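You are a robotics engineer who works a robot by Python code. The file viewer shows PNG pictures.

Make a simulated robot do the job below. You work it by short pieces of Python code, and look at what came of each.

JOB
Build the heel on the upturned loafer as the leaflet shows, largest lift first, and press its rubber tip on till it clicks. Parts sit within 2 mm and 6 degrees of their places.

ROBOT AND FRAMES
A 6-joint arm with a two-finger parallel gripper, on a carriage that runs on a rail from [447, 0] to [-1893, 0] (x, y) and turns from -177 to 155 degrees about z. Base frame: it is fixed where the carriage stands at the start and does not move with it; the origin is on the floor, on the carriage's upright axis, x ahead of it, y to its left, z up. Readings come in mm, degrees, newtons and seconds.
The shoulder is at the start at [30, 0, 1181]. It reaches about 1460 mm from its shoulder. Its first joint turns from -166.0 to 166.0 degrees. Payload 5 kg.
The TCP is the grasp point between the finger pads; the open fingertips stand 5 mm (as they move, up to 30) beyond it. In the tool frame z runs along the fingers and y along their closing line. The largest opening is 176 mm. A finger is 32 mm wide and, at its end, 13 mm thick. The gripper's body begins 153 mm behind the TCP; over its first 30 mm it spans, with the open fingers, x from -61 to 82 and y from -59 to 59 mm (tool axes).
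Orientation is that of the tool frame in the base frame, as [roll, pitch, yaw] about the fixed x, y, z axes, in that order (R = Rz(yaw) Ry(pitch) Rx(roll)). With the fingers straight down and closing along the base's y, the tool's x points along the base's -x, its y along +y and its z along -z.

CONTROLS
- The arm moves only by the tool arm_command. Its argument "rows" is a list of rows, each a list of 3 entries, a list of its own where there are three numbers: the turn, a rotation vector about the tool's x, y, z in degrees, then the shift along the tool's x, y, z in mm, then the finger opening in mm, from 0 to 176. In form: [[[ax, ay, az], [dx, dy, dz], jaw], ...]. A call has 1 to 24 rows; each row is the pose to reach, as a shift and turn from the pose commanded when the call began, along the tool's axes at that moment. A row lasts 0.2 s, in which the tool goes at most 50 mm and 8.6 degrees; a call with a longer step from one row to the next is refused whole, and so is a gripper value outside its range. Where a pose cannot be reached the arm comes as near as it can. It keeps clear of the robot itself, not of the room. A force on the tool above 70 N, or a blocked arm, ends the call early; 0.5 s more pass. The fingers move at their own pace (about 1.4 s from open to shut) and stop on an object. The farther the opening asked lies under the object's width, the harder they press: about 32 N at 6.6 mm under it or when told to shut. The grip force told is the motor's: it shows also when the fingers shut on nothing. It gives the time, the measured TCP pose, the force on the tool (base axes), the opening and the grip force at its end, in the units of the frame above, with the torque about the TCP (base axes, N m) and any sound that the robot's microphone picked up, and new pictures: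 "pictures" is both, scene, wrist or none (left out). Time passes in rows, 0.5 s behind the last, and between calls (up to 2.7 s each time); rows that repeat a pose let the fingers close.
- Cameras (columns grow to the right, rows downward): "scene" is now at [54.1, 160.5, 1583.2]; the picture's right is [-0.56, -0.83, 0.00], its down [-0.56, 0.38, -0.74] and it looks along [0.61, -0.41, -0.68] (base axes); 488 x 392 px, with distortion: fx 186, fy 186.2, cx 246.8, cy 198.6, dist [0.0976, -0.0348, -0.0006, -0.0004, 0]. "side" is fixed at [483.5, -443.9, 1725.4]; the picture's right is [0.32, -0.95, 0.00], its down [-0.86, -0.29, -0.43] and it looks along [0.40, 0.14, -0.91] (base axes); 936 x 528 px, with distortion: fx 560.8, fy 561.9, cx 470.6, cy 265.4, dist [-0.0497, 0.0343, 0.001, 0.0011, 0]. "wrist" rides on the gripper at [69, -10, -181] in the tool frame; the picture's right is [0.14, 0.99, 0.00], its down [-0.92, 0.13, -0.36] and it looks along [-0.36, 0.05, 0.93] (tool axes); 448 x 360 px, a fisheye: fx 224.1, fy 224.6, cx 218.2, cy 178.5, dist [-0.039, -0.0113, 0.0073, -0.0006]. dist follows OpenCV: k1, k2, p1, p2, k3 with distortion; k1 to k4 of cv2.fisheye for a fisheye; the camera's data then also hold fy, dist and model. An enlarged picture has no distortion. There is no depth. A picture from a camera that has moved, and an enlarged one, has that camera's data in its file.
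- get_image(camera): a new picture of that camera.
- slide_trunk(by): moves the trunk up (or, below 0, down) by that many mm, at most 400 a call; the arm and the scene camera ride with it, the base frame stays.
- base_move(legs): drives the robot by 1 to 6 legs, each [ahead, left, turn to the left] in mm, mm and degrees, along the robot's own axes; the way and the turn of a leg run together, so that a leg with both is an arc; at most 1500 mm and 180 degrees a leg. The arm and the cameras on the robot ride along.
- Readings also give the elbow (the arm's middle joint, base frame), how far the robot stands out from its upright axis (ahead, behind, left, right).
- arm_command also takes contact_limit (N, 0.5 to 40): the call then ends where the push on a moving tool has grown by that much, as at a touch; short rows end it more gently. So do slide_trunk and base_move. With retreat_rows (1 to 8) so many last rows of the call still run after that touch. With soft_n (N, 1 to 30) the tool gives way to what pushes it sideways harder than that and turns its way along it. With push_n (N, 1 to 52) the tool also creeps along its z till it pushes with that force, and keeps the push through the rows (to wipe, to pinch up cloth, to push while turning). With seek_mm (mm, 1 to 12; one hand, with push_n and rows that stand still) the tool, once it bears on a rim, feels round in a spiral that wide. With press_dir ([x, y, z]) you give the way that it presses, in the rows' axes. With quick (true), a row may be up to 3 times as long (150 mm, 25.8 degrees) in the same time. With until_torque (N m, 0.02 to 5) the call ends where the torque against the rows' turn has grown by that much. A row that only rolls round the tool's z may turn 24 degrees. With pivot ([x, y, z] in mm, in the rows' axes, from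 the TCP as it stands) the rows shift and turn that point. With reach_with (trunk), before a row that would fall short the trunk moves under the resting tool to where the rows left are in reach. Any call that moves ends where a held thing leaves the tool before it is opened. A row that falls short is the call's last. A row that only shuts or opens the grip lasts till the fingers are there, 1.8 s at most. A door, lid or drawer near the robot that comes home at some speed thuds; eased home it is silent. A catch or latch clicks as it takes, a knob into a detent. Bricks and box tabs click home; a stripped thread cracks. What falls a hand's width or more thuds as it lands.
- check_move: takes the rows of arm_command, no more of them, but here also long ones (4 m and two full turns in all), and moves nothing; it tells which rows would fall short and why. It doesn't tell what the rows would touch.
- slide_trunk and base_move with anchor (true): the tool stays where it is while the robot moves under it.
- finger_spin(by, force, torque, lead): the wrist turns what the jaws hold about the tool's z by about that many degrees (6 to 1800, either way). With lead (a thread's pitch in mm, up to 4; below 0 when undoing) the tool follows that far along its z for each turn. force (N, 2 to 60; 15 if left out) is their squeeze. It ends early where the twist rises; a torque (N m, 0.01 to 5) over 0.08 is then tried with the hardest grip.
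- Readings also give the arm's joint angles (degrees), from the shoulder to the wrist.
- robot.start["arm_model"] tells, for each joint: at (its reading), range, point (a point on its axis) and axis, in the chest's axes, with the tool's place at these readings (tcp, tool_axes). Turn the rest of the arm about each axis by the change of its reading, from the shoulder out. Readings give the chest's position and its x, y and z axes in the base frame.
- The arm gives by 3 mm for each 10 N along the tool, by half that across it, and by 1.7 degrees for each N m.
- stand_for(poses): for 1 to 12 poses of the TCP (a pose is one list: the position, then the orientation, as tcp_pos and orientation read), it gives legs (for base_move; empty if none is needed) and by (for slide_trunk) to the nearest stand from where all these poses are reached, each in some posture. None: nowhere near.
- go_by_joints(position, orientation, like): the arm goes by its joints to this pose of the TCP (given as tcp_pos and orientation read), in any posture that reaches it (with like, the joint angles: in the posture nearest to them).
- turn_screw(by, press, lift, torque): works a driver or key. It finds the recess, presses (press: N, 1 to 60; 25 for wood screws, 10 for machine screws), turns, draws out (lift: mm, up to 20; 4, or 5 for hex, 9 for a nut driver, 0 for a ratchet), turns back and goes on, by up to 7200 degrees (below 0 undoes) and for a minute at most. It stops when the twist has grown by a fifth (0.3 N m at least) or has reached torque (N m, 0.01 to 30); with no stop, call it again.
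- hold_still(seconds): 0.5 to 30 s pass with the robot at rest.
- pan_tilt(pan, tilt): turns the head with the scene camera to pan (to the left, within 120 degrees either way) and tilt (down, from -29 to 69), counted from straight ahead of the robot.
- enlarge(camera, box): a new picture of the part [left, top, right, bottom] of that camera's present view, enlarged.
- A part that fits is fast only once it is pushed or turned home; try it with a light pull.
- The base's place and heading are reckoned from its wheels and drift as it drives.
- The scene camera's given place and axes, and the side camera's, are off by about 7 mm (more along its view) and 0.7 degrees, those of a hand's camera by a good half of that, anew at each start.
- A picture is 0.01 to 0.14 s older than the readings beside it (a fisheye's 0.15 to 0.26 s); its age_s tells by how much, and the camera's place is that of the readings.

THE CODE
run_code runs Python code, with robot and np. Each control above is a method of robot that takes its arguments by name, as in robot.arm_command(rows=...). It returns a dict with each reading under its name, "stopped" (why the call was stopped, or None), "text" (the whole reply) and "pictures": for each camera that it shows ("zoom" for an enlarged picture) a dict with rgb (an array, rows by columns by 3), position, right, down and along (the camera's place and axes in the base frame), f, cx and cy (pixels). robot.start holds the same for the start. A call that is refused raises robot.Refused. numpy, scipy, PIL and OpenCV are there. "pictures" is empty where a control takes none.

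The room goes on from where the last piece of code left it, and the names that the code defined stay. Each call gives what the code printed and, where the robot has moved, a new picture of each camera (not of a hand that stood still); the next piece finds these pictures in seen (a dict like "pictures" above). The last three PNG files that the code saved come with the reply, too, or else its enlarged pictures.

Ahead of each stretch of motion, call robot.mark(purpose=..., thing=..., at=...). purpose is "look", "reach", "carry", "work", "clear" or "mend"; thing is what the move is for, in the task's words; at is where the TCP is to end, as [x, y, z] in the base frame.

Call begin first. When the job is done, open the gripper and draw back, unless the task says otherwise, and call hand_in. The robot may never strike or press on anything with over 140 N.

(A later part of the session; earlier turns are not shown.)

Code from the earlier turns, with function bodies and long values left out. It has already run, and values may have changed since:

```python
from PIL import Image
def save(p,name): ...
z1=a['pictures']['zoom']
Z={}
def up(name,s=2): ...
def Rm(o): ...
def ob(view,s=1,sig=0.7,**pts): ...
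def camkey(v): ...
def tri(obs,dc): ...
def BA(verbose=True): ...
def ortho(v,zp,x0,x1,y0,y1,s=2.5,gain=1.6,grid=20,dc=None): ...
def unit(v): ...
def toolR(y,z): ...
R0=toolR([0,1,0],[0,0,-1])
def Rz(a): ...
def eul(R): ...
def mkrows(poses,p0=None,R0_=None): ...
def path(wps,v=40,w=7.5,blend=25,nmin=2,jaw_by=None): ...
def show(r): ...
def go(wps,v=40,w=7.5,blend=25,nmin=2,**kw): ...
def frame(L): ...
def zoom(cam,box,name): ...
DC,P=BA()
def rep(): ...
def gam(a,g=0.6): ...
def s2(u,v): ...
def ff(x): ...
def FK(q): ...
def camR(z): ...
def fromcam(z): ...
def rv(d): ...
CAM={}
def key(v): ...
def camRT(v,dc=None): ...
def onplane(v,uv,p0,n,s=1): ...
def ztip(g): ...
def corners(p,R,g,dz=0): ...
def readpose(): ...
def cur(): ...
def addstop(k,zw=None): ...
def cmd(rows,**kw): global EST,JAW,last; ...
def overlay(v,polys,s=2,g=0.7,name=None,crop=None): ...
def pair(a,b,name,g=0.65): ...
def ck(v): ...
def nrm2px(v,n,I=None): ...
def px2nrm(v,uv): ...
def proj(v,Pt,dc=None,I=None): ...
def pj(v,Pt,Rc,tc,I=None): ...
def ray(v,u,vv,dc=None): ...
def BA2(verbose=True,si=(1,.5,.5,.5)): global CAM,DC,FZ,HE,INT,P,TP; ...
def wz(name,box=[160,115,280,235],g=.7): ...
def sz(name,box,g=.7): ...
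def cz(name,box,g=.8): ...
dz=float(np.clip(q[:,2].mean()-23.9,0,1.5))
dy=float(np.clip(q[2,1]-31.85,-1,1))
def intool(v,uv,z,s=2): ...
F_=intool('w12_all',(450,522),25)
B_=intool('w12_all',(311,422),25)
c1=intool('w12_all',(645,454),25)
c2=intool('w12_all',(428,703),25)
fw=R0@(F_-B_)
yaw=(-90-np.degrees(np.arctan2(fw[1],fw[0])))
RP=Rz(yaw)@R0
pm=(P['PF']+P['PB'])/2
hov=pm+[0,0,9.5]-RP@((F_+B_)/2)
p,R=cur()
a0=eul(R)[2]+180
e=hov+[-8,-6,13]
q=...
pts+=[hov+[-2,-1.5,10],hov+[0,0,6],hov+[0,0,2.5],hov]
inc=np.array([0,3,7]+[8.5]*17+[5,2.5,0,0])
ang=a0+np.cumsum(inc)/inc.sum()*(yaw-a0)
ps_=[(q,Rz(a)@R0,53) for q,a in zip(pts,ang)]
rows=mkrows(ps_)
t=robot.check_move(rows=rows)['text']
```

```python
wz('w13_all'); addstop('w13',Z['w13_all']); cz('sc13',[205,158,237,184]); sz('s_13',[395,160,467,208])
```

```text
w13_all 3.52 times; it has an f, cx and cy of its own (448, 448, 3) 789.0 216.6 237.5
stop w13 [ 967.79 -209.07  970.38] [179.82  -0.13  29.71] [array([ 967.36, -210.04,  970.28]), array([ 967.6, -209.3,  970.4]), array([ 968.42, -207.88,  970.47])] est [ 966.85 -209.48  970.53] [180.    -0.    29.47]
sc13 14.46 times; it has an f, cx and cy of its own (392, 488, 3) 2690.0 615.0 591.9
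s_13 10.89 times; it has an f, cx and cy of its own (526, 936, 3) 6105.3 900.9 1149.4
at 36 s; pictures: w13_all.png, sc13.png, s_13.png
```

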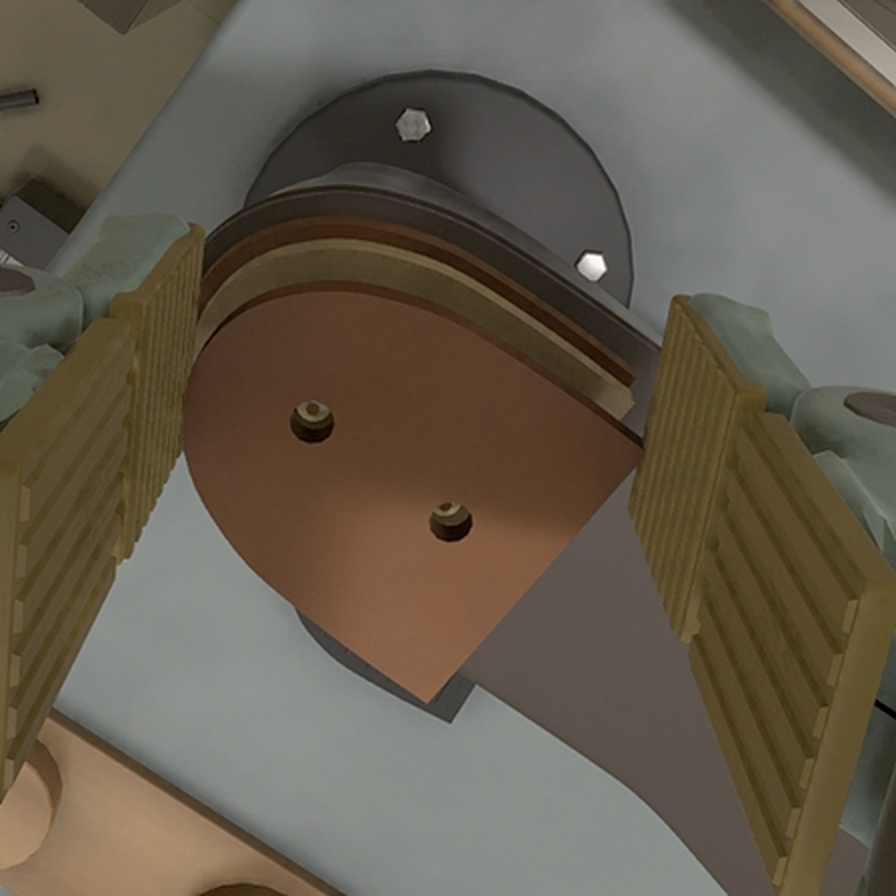

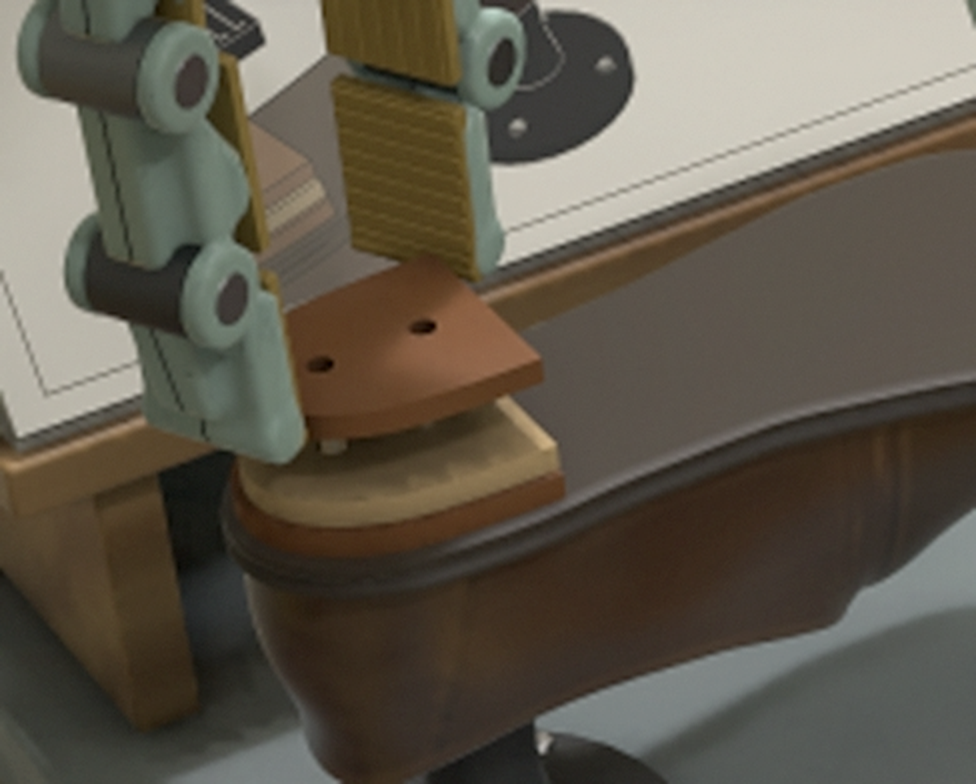

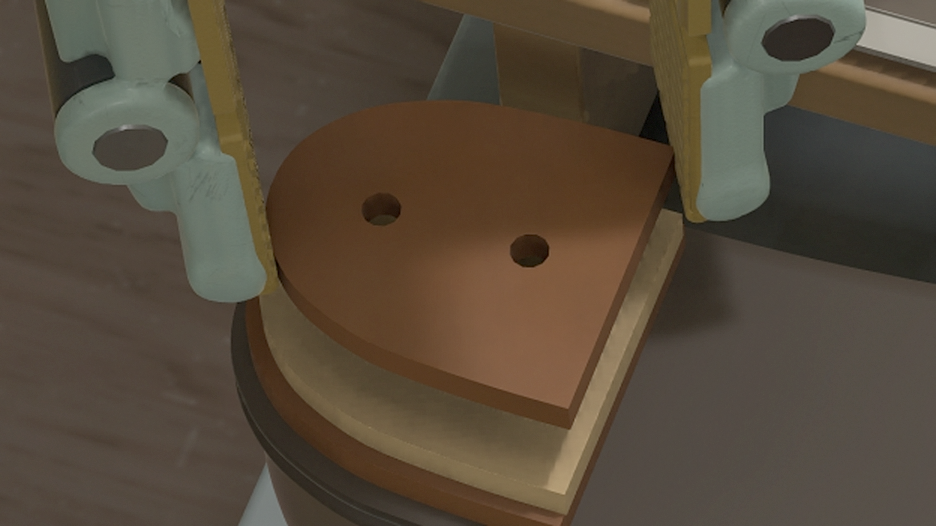

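```python
ob('w13_all',2,c13F=(451,522),c13B=(312,422),c132=(429,704),PF=(448.5,506.5),PB=(313,408.5),T2=(451,723))
ob('s_13',sig=1,c13F=(529.5,250.5),c13B=(381,209),c132=(569,409),c131=(673,147),bs2=(565,494))
ob('sc13',2,c13F=(423,327),c13B=(320,364.5),c132=(541,360),c131=(425,255),bs2=(556,446))
BA2(False)
p,R=TP['w13']; print(p,eul(R))
for k in ['c13F','c13B','c131','c132','bs2','a62']: print(k,P[k],R.T@(P[k]-p))
print(P['PF']-P['c13F'],P['PB']-P['c13B'],frame('c13'),P['PF'],P['PFb'])
```

```text
rms 0.5819864765523894 max 2.3060986959825414 he [-0.9   1.47  4.15 -0.03  0.31 -0.49] [  64.53   -9.1  -177.36] sc [ 4.99 -0.21  4.32  0.01 -0.57  0.59] s [-5.36  0.71  0.82  0.11  0.21 -0.03] fz [27.12  4.17 15.57 39.2  89.99  2.46] {'w': array([-0.32, -0.32,  0.05,  0.17]), 's': array([-0.47, -0.09, -0.3 , -0.02]), 'sc': array([0.58, 0.39, 0.13, 0.07])} pitch 24.016091633930177
[('s_table', 'C1', [1.6, -2.0]), ('w1_all', 'T2', [2.3, -0.8]), ('w6_all', 'a62', [2.1, -1.0]), ('w4_C', 'C1', [0.7, -2.1]), ('w13_all', 'PF', [-1.8, -1.3]), ('w0_rack', 'C2', [-0.6, 2.1])]
[ 967.67 -209.04  970.23] [179.79  -0.12  29.74]
c13F [ 954.1  -224.94  945.57] [-19.72   6.98  24.64]
c13B [ 953.98 -200.92  945.53] [ -7.91 -13.93  24.63]
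c131 [ 979.55 -239.11  944.64] [-4.65 31.91 25.7 ]
c132 [ 929.52 -240.21  945.38] [-48.64   8.05  24.78]
bs2 [ 926.41 -239.75  925.57] [-51.15   6.03  44.58]
a62 [ 924.46 -239.37  919.06] [-52.67   4.71  51.08]
[-1.21 -0.07 -9.12] [-1.12 -0.08 -9.09] (array([ 954.04, -212.93,  945.55]), array([ 0.  , -1.  , -0.01]), array([ 0.02, -0.01,  1.  ])) [ 952.89 -225.01  936.45] [ 952.89 -224.79  914.37]
at 36 s; pictures: none, as the robot has not moved
```

```python
EST=TP['w13']; p,R=cur()
ps_=[(p+[-1.1,-.2,-d],R,53) for d in (1,3.5,7,11,13.5,14.8)]
cmd(mkrows(ps_),contact_limit=3)
wz('w14_all'); addstop('w14',Z['w14_all']); cz('sc14',[205,158,237,184]); sz('s_14',[395,168,467,216])
```

```text
{'time': 37.2, 'tcp_pos': [964.9, -208.4, 964.8], 'orientation': [179.8, -0.1, 29.7], 'ft_force': [0.6, 0.5, 0.4], 'wrist_torque': [-0.03, 0.01, 0.01], 'finger_gap': 63.6, 'finger_force': 31.9, 'joint angles': [12.5, 53.3, 0.0, 72.1, -0.1, 54.4, 137.8], 'stopped': "stopped in row 5: the force on the tool changed by as much as was asked; the commanded pose now lies on the row's line, as far along as the tool got"}
["stopped in row 5: the force on the tool changed by as much as was asked; the commanded pose now lies on the row's line, as far along as the tool got"]
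EST reset from [ 966.57 -209.24  955.43]
EST [ 964.9 -208.4  964.8] [179.8  -0.1  29.7]
w14_all 3.52 times; it has an f, cx and cy of its own (448, 448, 3) 789.0 216.6 237.5
stop w14 [ 965.67 -207.61  965.07] [179.77  -0.13  29.73] [array([ 965.55, -207.92,  964.3 ]), array([ 964.9, -208.4,  964.8]), array([ 966.57, -206.52,  966.11])] est [ 964.9 -208.4  964.8] [179.8  -0.1  29.7]
sc14 14.46 times; it has an f, cx and cy of its own (392, 488, 3) 2690.0 615.0 591.9
s_14 10.92 times; it has an f, cx and cy of its own (526, 936, 3) 6126.3 901.9 1064.8
at 37 s; pictures: scene, wrist, side, w14_all.png, sc14.png, s_14.png
```

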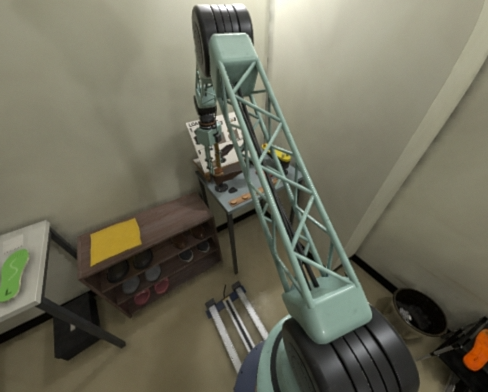

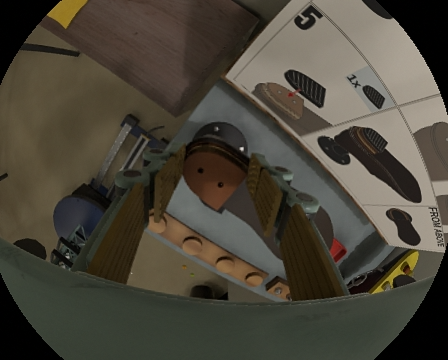

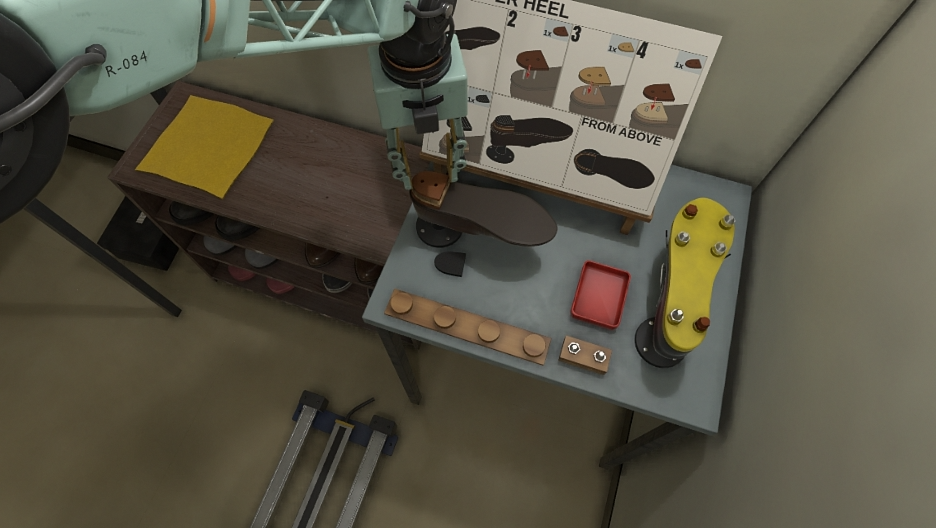

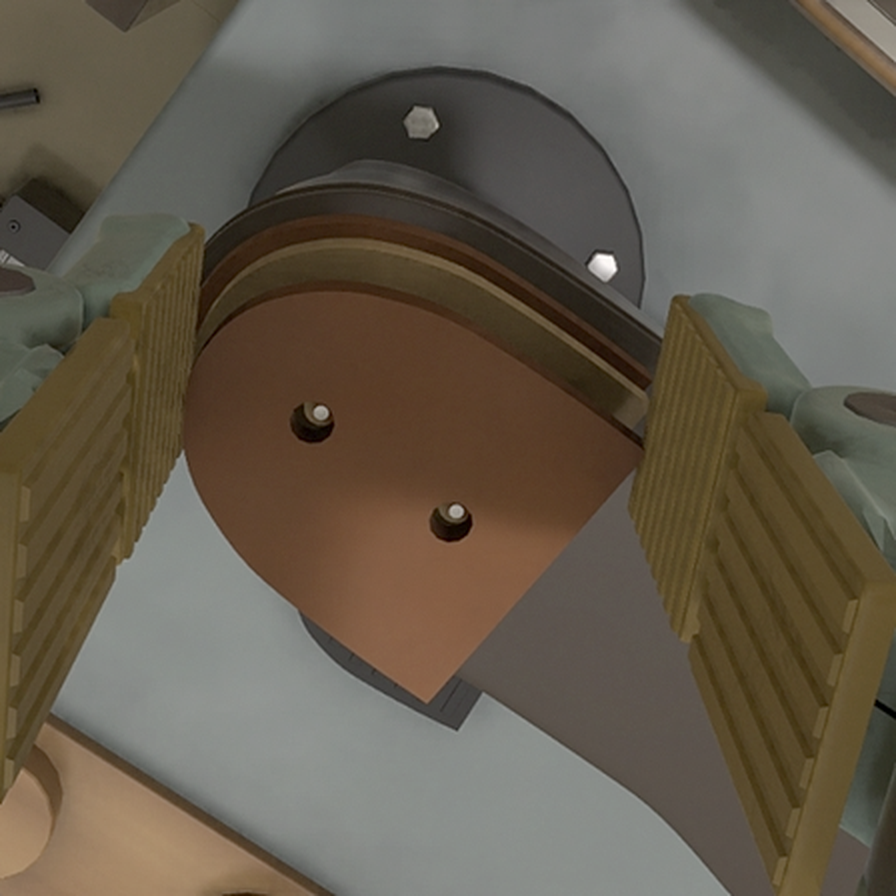

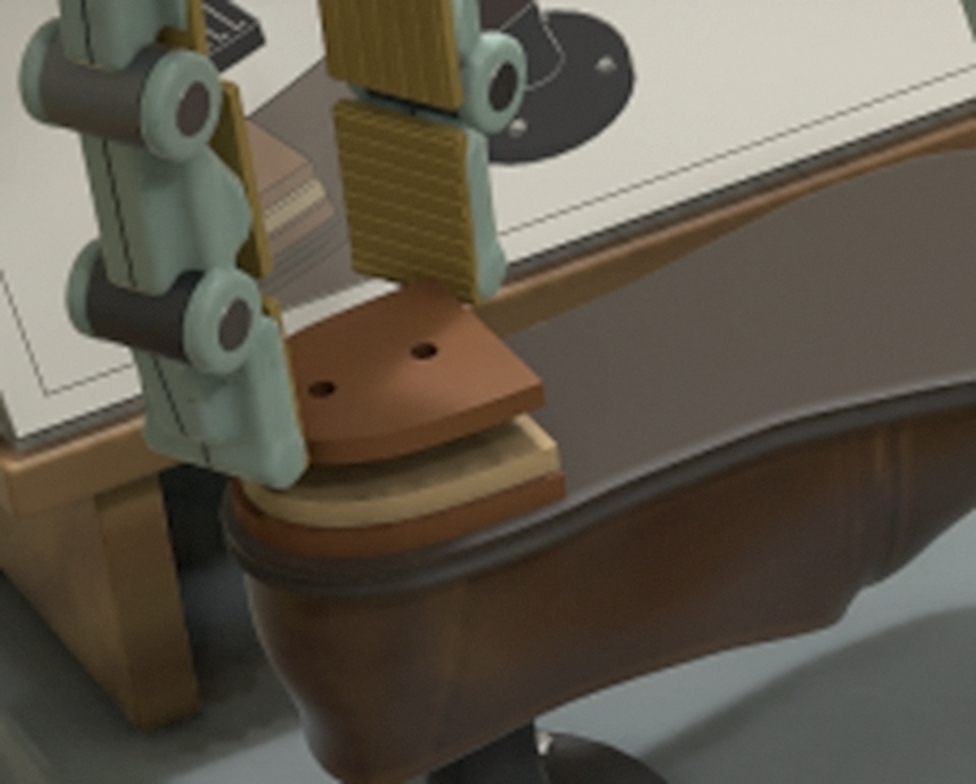

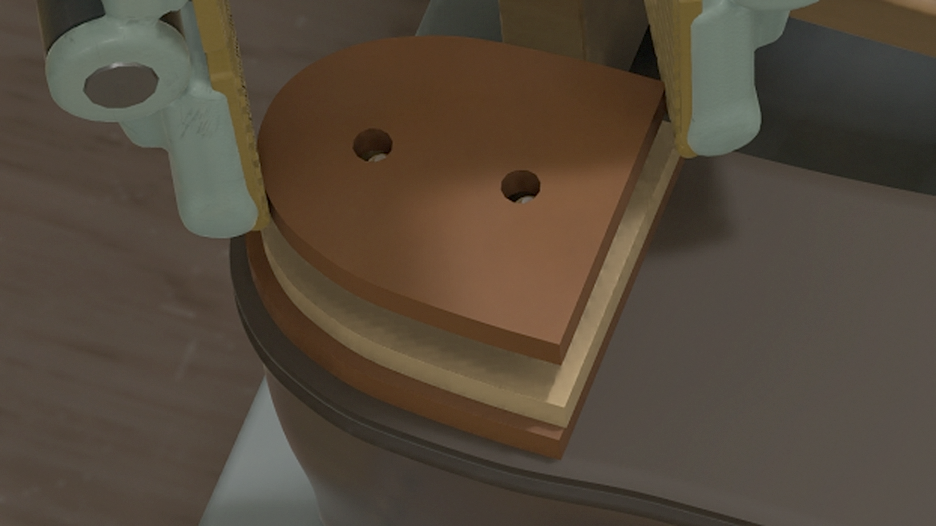

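```python
ob('w14_all',2,c14F=(451,522),c14B=(312,422),c142=(429,704),PF=(456,511),PB=(320,412.5),T2=(458,731))
ob('s_14',sig=1,c14F=(520.5,186.5),c14B=(372.5,145),c142=(560,345))
ob('sc14',2,c14F=(424.5,350.5),c14B=(321.5,388.5),c142=(542,383))
BA2(False)
p,R=TP['w14']; print(p,eul(R))
for k in ['c14F','c14B','c142']: print(k,P[k],R.T@(P[k]-p))
print(P['PF']-P['c14F'],P['PB']-P['c14B'])
sz('s_14b',[395,168,467,216]); wz('w14_b')
```

```text
rms 0.5755838929043966 max 2.3166414460904963 he [-0.91  1.55  4.21 -0.01  0.3  -0.5 ] [  64.43   -9.1  -177.34] sc [ 5.23 -0.33  4.37 -0.01 -0.58  0.58] s [-5.02  0.42  0.66  0.1   0.19 -0.04] fz [27.02  4.14 15.56 39.28 90.02  2.4 ] {'w': array([-0.36, -0.36,  0.04,  0.19]), 's': array([-0.48, -0.08, -0.31, -0.02]), 'sc': array([0.54, 0.39, 0.14, 0.07])} pitch 24.020037389526355
[('s_table', 'C1', [1.6, -2.0]), ('w1_all', 'T2', [2.3, -0.8]), ('w13_all', 'PF', [-1.9, -1.3]), ('w6_all', 'a62', [2.0, -1.0]), ('w4_C', 'C1', [0.7, -2.1]), ('w0_rack', 'C2', [-0.6, 2.1])]
[ 965.81 -208.32  965.01] [179.76  -0.15  29.72]
c14F [ 952.45 -223.89  941.11] [-19.38   6.8   23.88]
c14B [ 952.35 -199.88  941.01] [ -7.57 -14.11  23.92]
c142 [ 927.95 -239.12  940.9 ] [-48.21   7.87  24.02]
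[ 0.44 -0.96 -4.62] [ 0.5  -0.96 -4.52]
s_14b 10.92 times; it has an f, cx and cy of its own (526, 936, 3) 6126.3 901.9 1064.8
w14_b 3.52 times; it has an f, cx and cy of its own (448, 448, 3) 789.0 216.6 237.5
at 37 s; pictures: s_14b.png, w14_b.png
```

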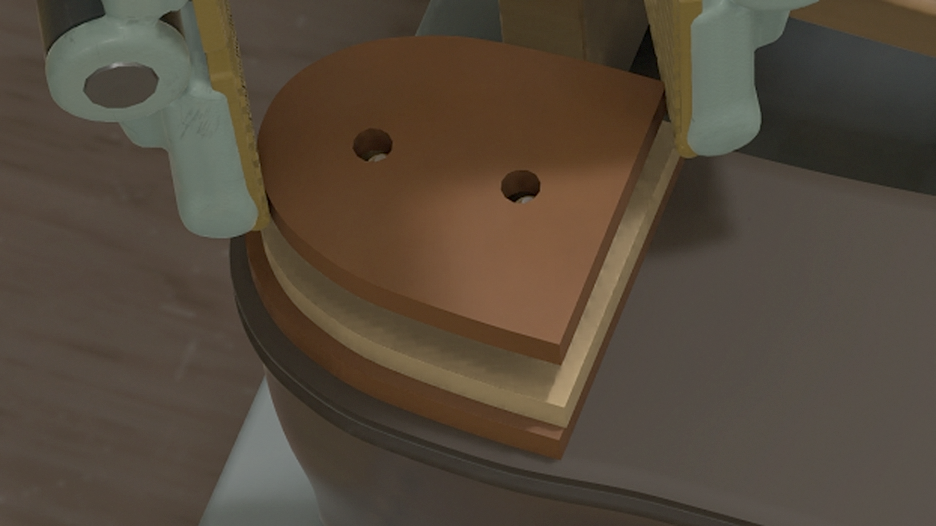

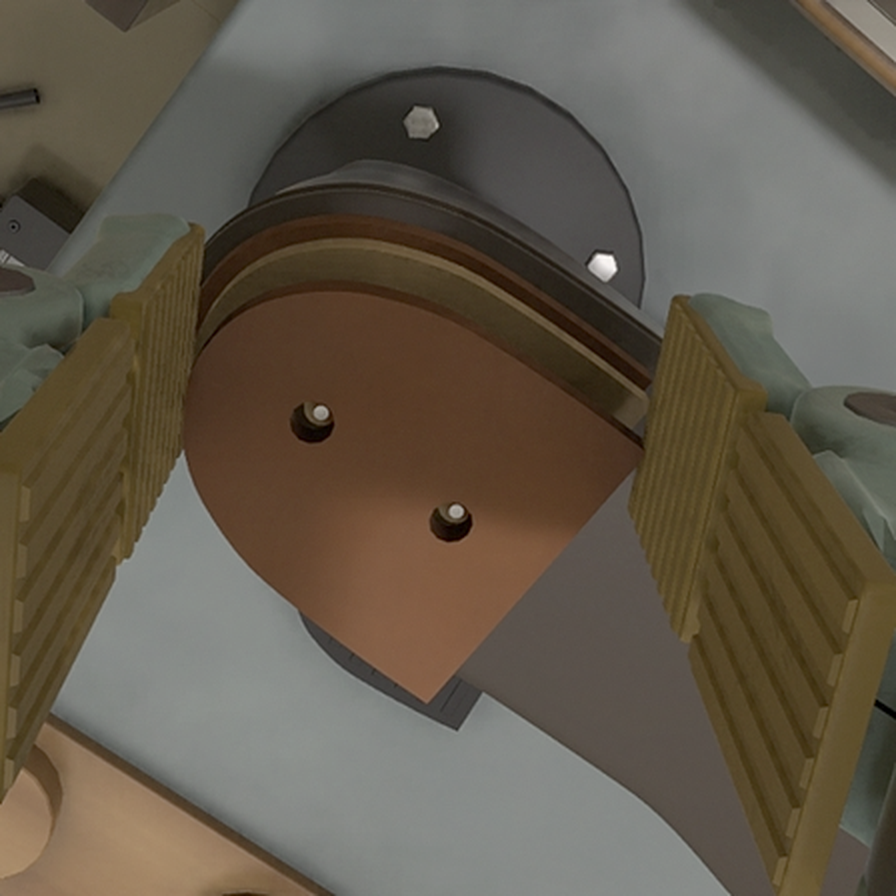

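```python
EST=TP['w14']; p,R=cur()
ps_=[(p+[.45,-1.0,-d],R,53) for d in (0,1,3.5,6.5,8.8,10)]
cmd(mkrows(ps_),contact_limit=4)
wz('w15_all'); addstop('w15',Z['w15_all']); cz('sc15',[205,158,237,184]); sz('s_15',[395,168,467,216])
```

```text
{'time': 38.8, 'tcp_pos': [967.5, -208.5, 955.8], 'orientation': [179.8, -0.1, 29.7], 'ft_force': [-0.7, 0.8, 2.2], 'wrist_torque': [0.0, -0.02, 0.0], 'finger_gap': 63.6, 'finger_force': 32.1, 'joint angles': [12.6, 53.8, 0.0, 72.0, -0.1, 54.0, 137.7], 'stopped': None}
EST [ 966.26 -209.32  955.01] [179.76  -0.15  29.72]
w15_all 3.52 times; it has an f, cx and cy of its own (448, 448, 3) 789.0 216.6 237.5
stop w15 [ 967.   -208.4   956.14] [179.81  -0.14  29.72] [array([ 966.55, -209.85,  956.66]), array([ 967.5, -208.5,  955.8]), array([ 966.97, -206.84,  955.95])] est [ 966.26 -209.32  955.01] [179.76  -0.15  29.72]
sc15 14.46 times; it has an f, cx and cy of its own (392, 488, 3) 2690.0 615.0 591.9
s_15 10.92 times; it has an f, cx and cy of its own (526, 936, 3) 6126.3 901.9 1064.8
at 39 s; pictures: scene, wrist, side, w15_all.png, sc15.png, s_15.png
```

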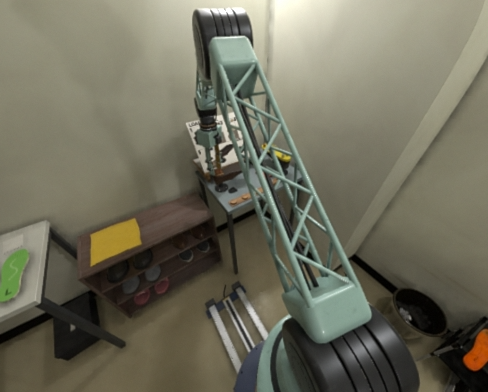

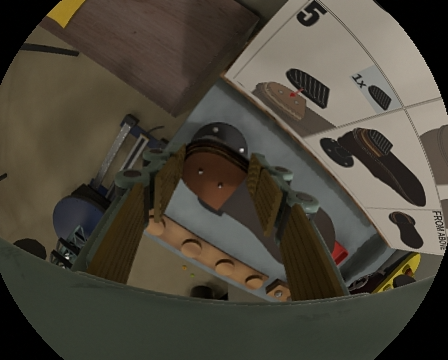

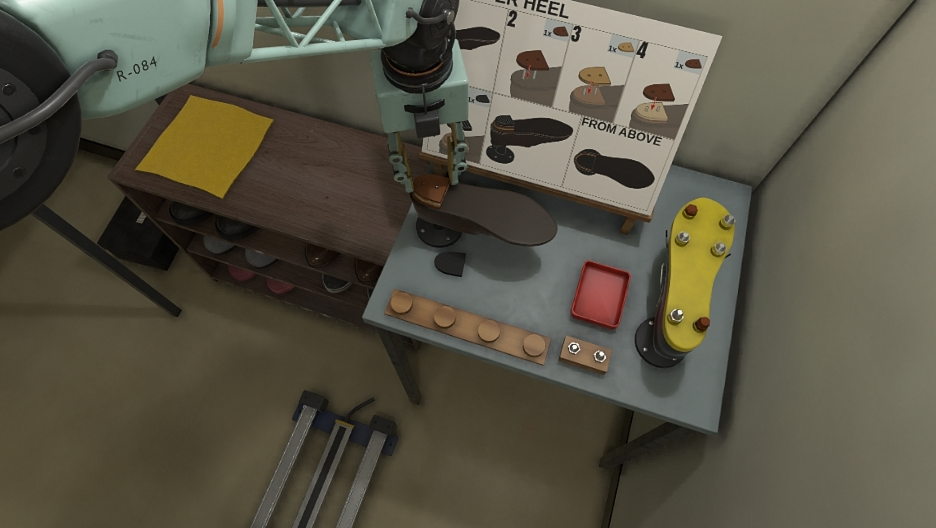

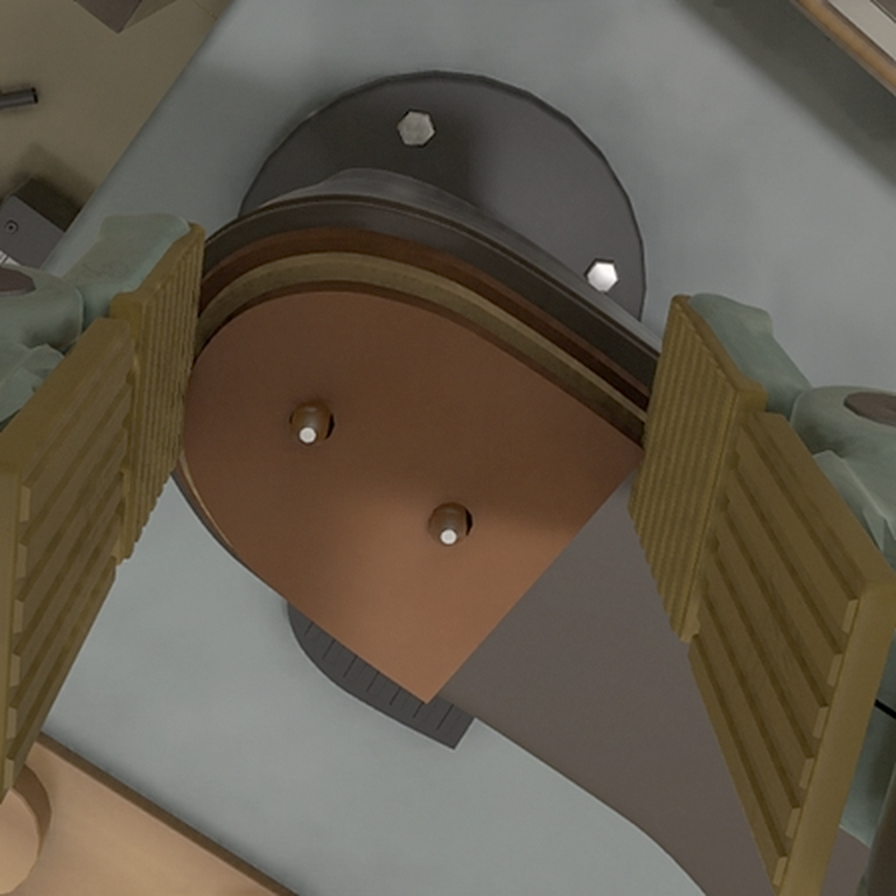

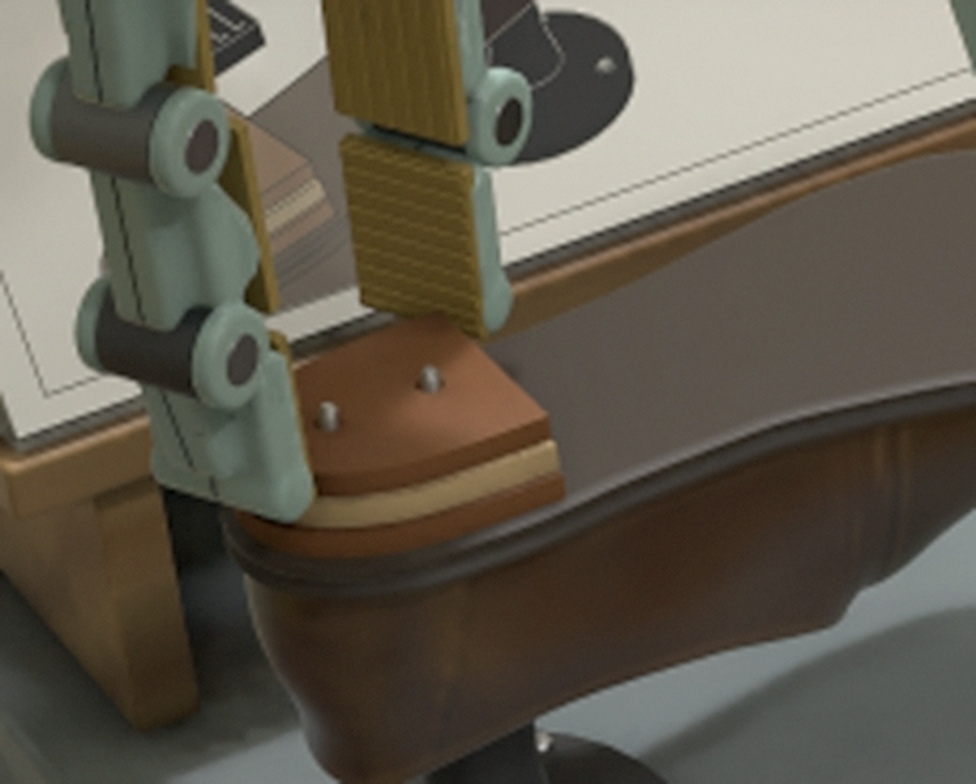

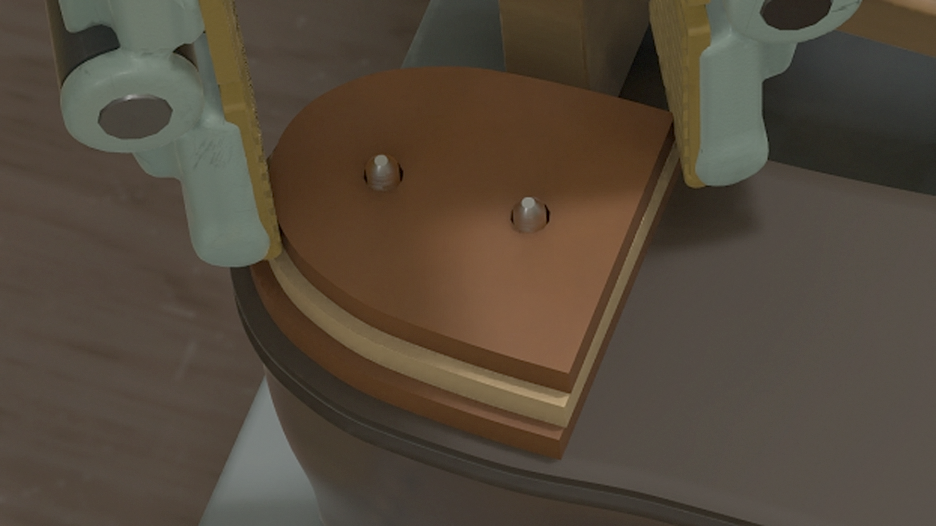

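```python
ob('w15_all',2,c152=(429,704),PF=(448.5,536),PB=(307.5,435),T2=(455,750))
ob('s_15',sig=1,c152=(569,374),c151=(673,112))
ob('sc15',2,c152=(548,414))
BA2(False)
zT=(P['T1'][2]+P['T2'][2])/2; eT=(P['T1']+P['T2'])/2; sT=unit((P['T1']-P['T2'])*[1,1,0]); fT=np.array([sT[1],-sT[0],0]); print(P['T1'],P['T2'],fT,np.linalg.norm(P['T1']-P['T2']),P['c152'],TP['w15'][0])
for v,uvs in (('w7_T',[(500,796),(525,801),(545,803),(570,801),(600,791)]),('w4_T',[(1600-896,440),(1602-896,470),(1600-896,510)])):
    for uv in uvs: q=onplane(v,uv,[0,0,zT],[0,0,1],2)-eT; print(v,q@fT,q@sT)
for th in (6.5,7,7.5,8): print(th,(proj('w7_T',P['T2']-[0,0,th])+.5)*2-.5)
Image.fromarray(np.hstack([ortho('s_all',zT,830,960,-330,-190,s=5,grid=10,gain=2),ortho('w0_pins',914.3,830,960,-330,-190,s=5,grid=10,gain=2.5)])).save('o1.png')
```

```text
rms 0.5774165629216417 max 2.331797805181302 he [-0.89  1.61  4.24 -0.01  0.3  -0.5 ] [  64.37   -9.06 -177.33] sc [ 5.37 -0.22  4.33 -0.   -0.61  0.58] s [-4.91  0.1   0.61  0.07  0.19 -0.05] fz [26.9   4.11 15.56 39.35 90.04  2.35] {'w': array([-0.38, -0.37,  0.04,  0.2 ]), 's': array([-0.5 , -0.07, -0.29, -0.02]), 'sc': array([0.52, 0.37, 0.14, 0.06])} pitch 24.021109691801104
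[('s_table', 'C1', [1.6, -2.0]), ('w1_all', 'T2', [2.3, -0.8]), ('w13_all', 'PF', [-2.0, -1.3]), ('w4_C', 'C1', [0.7, -2.1]), ('w6_all', 'a62', [2.0, -1.0]), ('w0_rack', 'C2', [-0.6, 2.1])]
[ 911.73 -290.12  805.78] [ 867.22 -297.25  805.75] [ 0.16 -0.99  0.  ] 45.072665027827306 [ 928.72 -239.86  932.11] [ 966.78 -209.06  956.28]
w7_T -53.6689499338479 5.292922470854889
w7_T -54.27528953080253 2.5285825595745717
w7_T -54.53730473362631 0.271553675925126
w7_T -54.36130343307651 -2.6432575785340897
w7_T -53.30195306914651 -6.286290733264864
w4_T -54.651671183379655 -4.620408114851309
w4_T -54.76100135520982 -1.2473395377303866
w4_T -54.36197198414158 3.2818590164197574
6.5 [688.54 271.95]
7 [690.17 272.61]
7.5 [691.8  273.28]
8 [693.41 273.94]
at 39 s; pictures: o1.png
```

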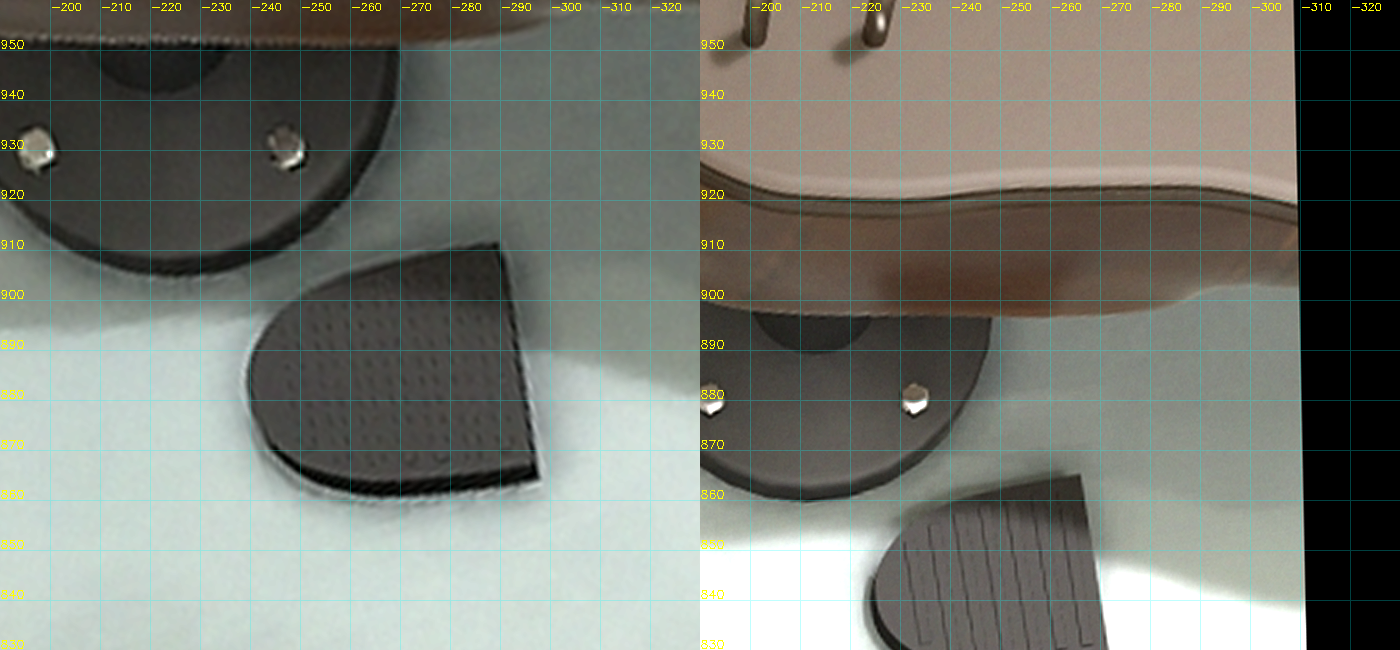

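```python
EST=(np.array([966.6,-209.2,955.5]),TP['w15'][1]); p,R=cur()
RT=toolR(fT,[0,0,-1]); gT=eT-27.35*fT-2*sT; gT[2]=zT+24.3; print(gT)
robot.mark(purpose='clear',thing='smallest lift',at=(p+[0,0,28]).tolist())
cmd(mkrows([(p,R,71),(p+[0,0,8],R,71),(p+[0,0,28],R,71)]))
robot.mark(purpose='reach',thing='rubber tip',at=gT.tolist())
go([(gT+[-12,0,160],RT,65),(gT+[-12,0,70],RT,65),(gT+[-2,0,22],RT,65),(gT+[0,0,1],RT,65)],v=24,w=8,blend=16)
```

```text
[ 883.17 -266.99  830.07]
{'time': 40.2, 'tcp_pos': [966.0, -208.4, 984.5], 'orientation': [179.8, -0.1, 29.7], 'ft_force': [-0.7, 0.0, 0.6], 'wrist_torque': [0.01, 0.0, 0.0], 'finger_gap': 70.7, 'finger_force': 0.1, 'joint angles': [12.6, 52.4, 0.0, 71.5, -0.1, 55.9, 137.7], 'stopped': None}
EST [ 966.6 -209.2  983.5] [179.81  -0.14  29.68]
{'time': 43.4, 'tcp_pos': [881.7, -268.4, 831.4], 'orientation': [-179.7, 0.1, 9.2], 'ft_force': [0.3, -0.2, -0.5], 'wrist_torque': [-0.04, 0.04, 0.0], 'finger_gap': 66.2, 'finger_force': 0.1, 'joint angles': [17.5, 56.4, 0.0, 85.0, 0.2, 38.9, 153.1], 'stopped': None}
EST [ 883.17 -266.99  831.07] [-180.    -0.     9.1]
at 43 s; pictures: scene, wrist, side
```

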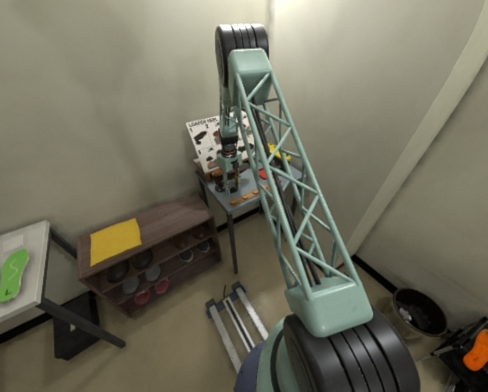

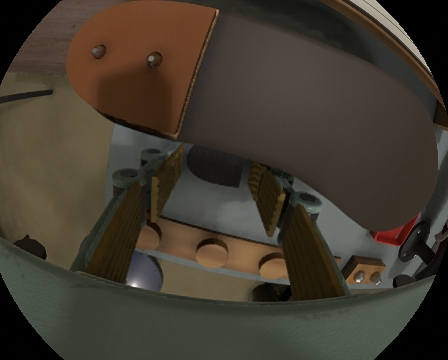

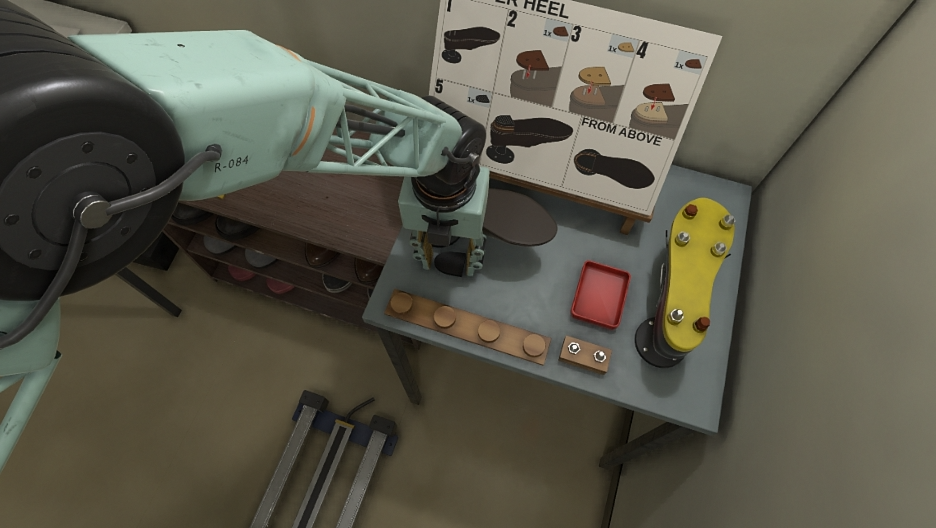

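```python
wz('w16_all',g=.55); addstop('w16',Z['w16_all']); cz('sc16',[210,168,250,200],g=.65); sz('s_16',[410,235,490,290],g=.6)
```

```text
w16_all 3.52 times; it has an f, cx and cy of its own (448, 448, 3) 789.0 216.6 237.5
stop w16 [ 882.44 -267.62  831.33] [-179.75    0.13    9.2 ] [array([ 881.75, -267.8 ,  830.43]), array([ 881.7, -268.4,  831.4]), array([ 883.86, -266.67,  832.15])] est [ 883.17 -266.99  831.07] [-180.    -0.     9.1]
sc16 12.24 times; it has an f, cx and cy of its own (392, 488, 3) 2276.7 448.8 373.4
s_16 9.58 times; it has an f, cx and cy of its own (526, 936, 3) 5369.7 665.4 290.5
at 43 s; pictures: w16_all.png, sc16.png, s_16.png
```

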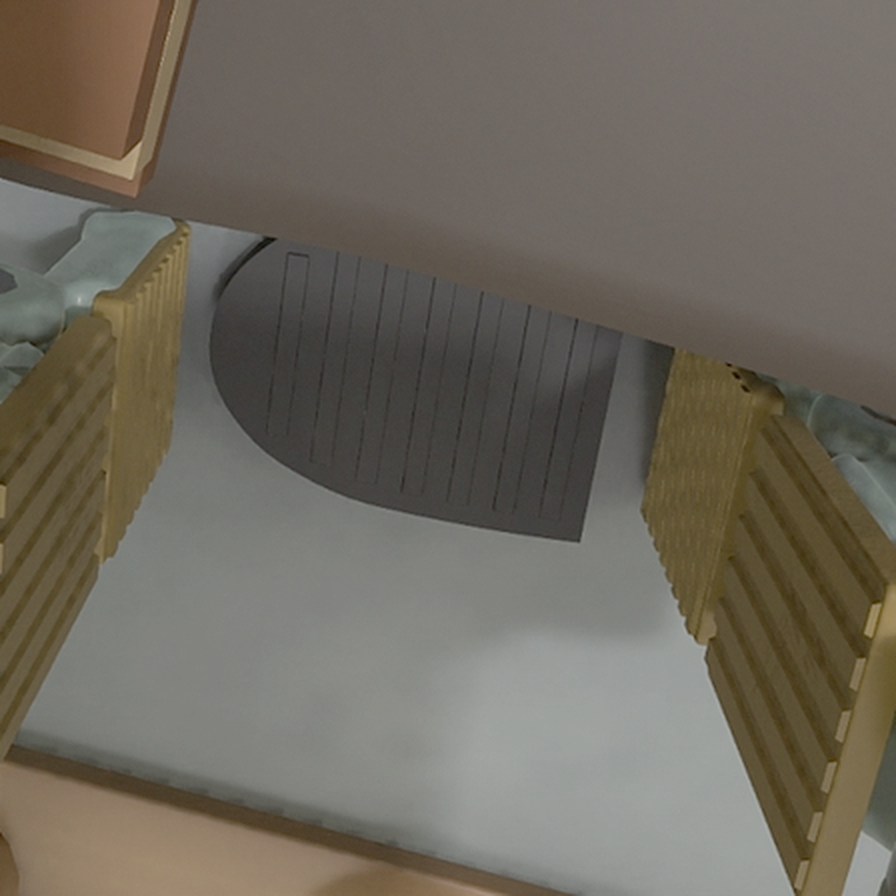

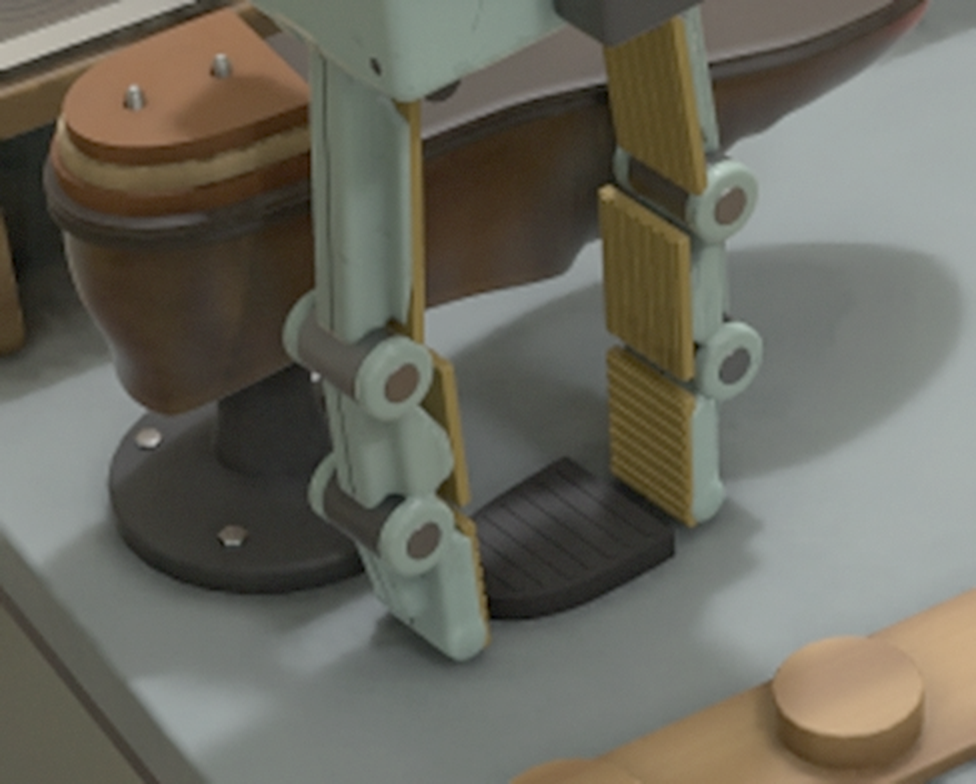

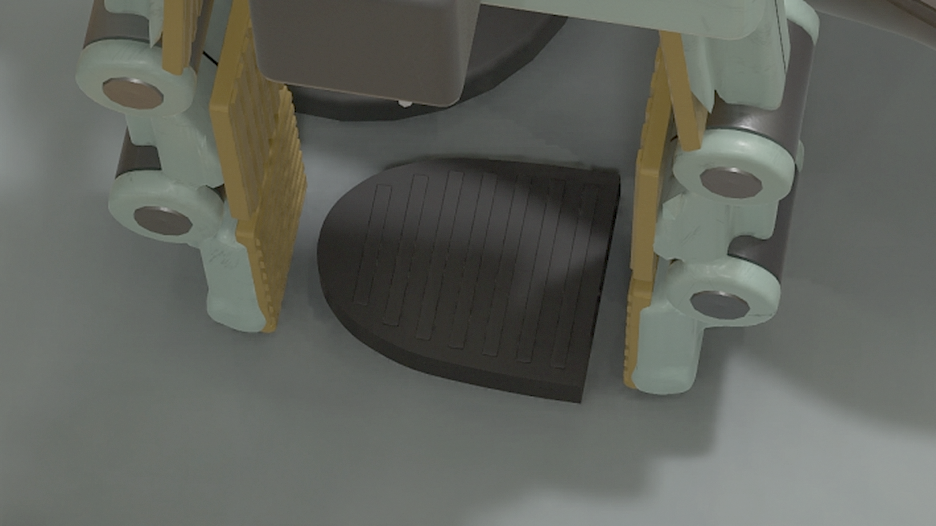

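```python
wz('w16_st',[62,0,225,145],g=.7)
wz('w16_p',[85,20,170,95],g=.7)
```

```text
w16_st 1.44 times; it has an f, cx and cy of its own (448, 448, 3) 321.8 434.7 495.9
w16_p 2.87 times; it has an f, cx and cy of its own (448, 448, 3) 643.9 595.5 705.2
at 43 s; pictures: w16_st.png, w16_p.png
```

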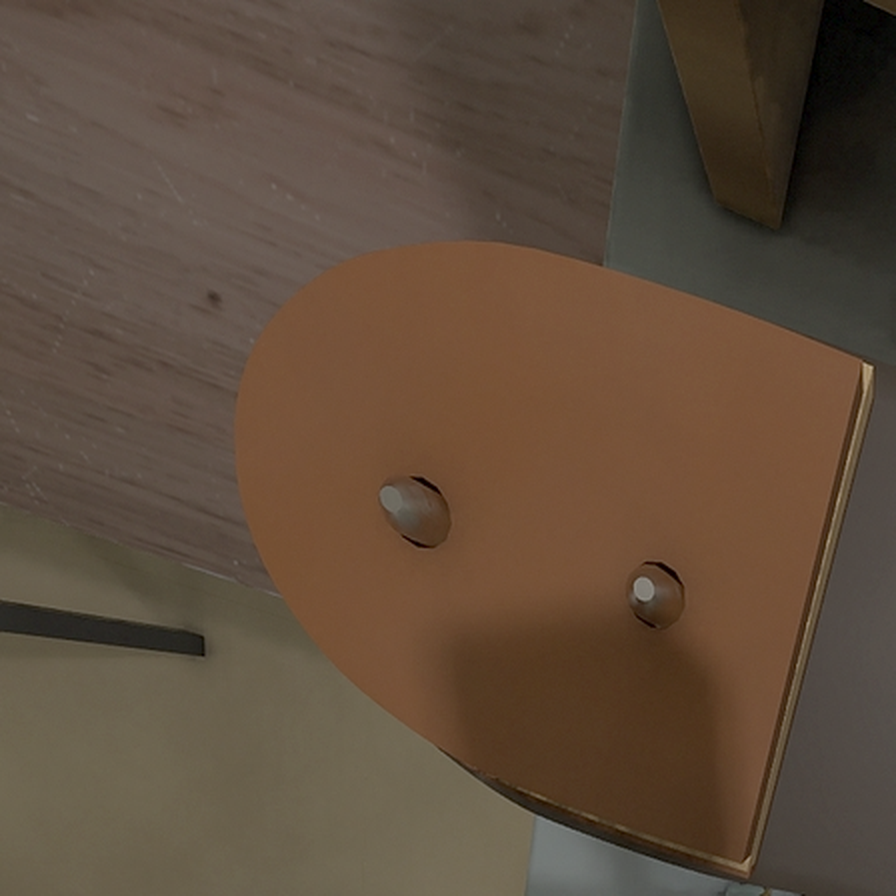

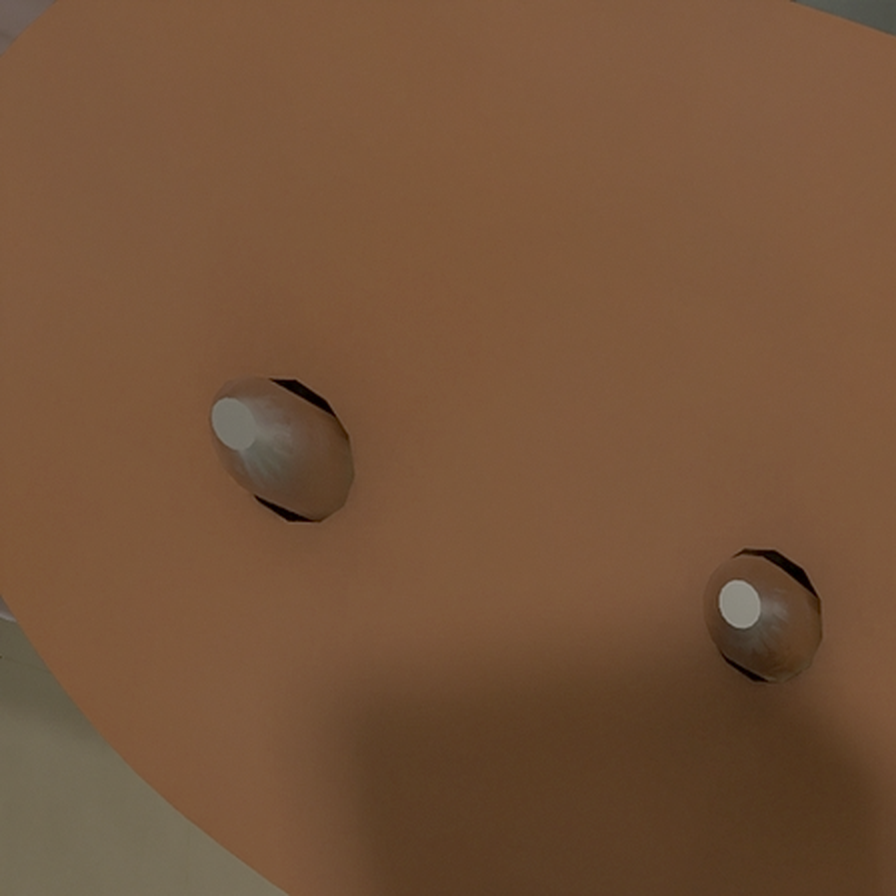

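```python
ob('w16_p',2,sig=1.5,PF=(740,603.5),PB=(234,424))
ob('w16_all',2,T2=(581,542))
BA2(False)
p,R=TP['w16']; print(p,eul(R))
q=np.array([R.T@(P[k]-p) for k in ['T1','T2']]); print(q)
dz=float(np.clip(q[:,2].mean()-24.0,0,2)); dy=float(np.clip(q[:,1].mean()-27.35,-1.5,1.5)); print(dy,dz)
EST=TP['w16']
cmd([[[0,0,0],[0,dy,dz],60],[[0,0,0],[0,dy,dz],43]])
wz('w17_all',g=.55); cz('sc17',[210,168,250,200],g=.65); sz('s_17',[410,235,490,290],g=.6)
```

```text
rms 0.5793580763476209 max 2.3609924917242 he [-0.81  1.52  3.82 -0.02  0.27 -0.49] [  64.62   -9.03 -177.69] sc [ 5.36 -0.15  4.61 -0.01 -0.6   0.59] s [-4.93  0.38  0.87  0.08  0.18 -0.04] fz [27.08  4.13 15.58 39.26 90.09  2.47] {'w': array([-0.19, -0.42,  0.03,  0.2 ]), 's': array([-0.48, -0.07, -0.28, -0.02]), 'sc': array([0.54, 0.38, 0.15, 0.06])} pitch 24.019203941365095
[('s_table', 'C1', [1.6, -2.0]), ('w1_all', 'T2', [2.4, -0.8]), ('w13_all', 'PF', [-2.1, -1.3]), ('w4_C', 'C1', [0.7, -2.1]), ('w6_all', 'a62', [2.0, -0.9]), ('w0_rack', 'C2', [-0.7, 2.1])]
[ 883.38 -268.49  831.79] [-179.75    0.14    9.2 ]
[[ 24.51  25.88  25.91]
 [-20.55  25.78  26.05]]
-1.5 1.9762708948212548
{'time': 44.3, 'tcp_pos': [882.6, -266.9, 830.1], 'orientation': [-179.8, 0.0, 9.2], 'ft_force': [0.0, 0.9, -0.1], 'wrist_torque': [-0.04, 0.01, -0.02], 'finger_gap': 53.8, 'finger_force': 31.9, 'joint angles': [17.4, 56.4, 0.0, 85.2, 0.1, 38.6, 153.3], 'stopped': None}
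EST [ 883.14 -267.    829.82] [-179.75    0.14    9.2 ]
w17_all 3.52 times; it has an f, cx and cy of its own (448, 448, 3) 789.0 216.6 237.5
sc17 12.24 times; it has an f, cx and cy of its own (392, 488, 3) 2276.7 448.8 373.4
s_17 9.58 times; it has an f, cx and cy of its own (526, 936, 3) 5369.7 665.4 290.5
at 44 s; pictures: scene, wrist, side, w17_all.png, sc17.png, s_17.png
```

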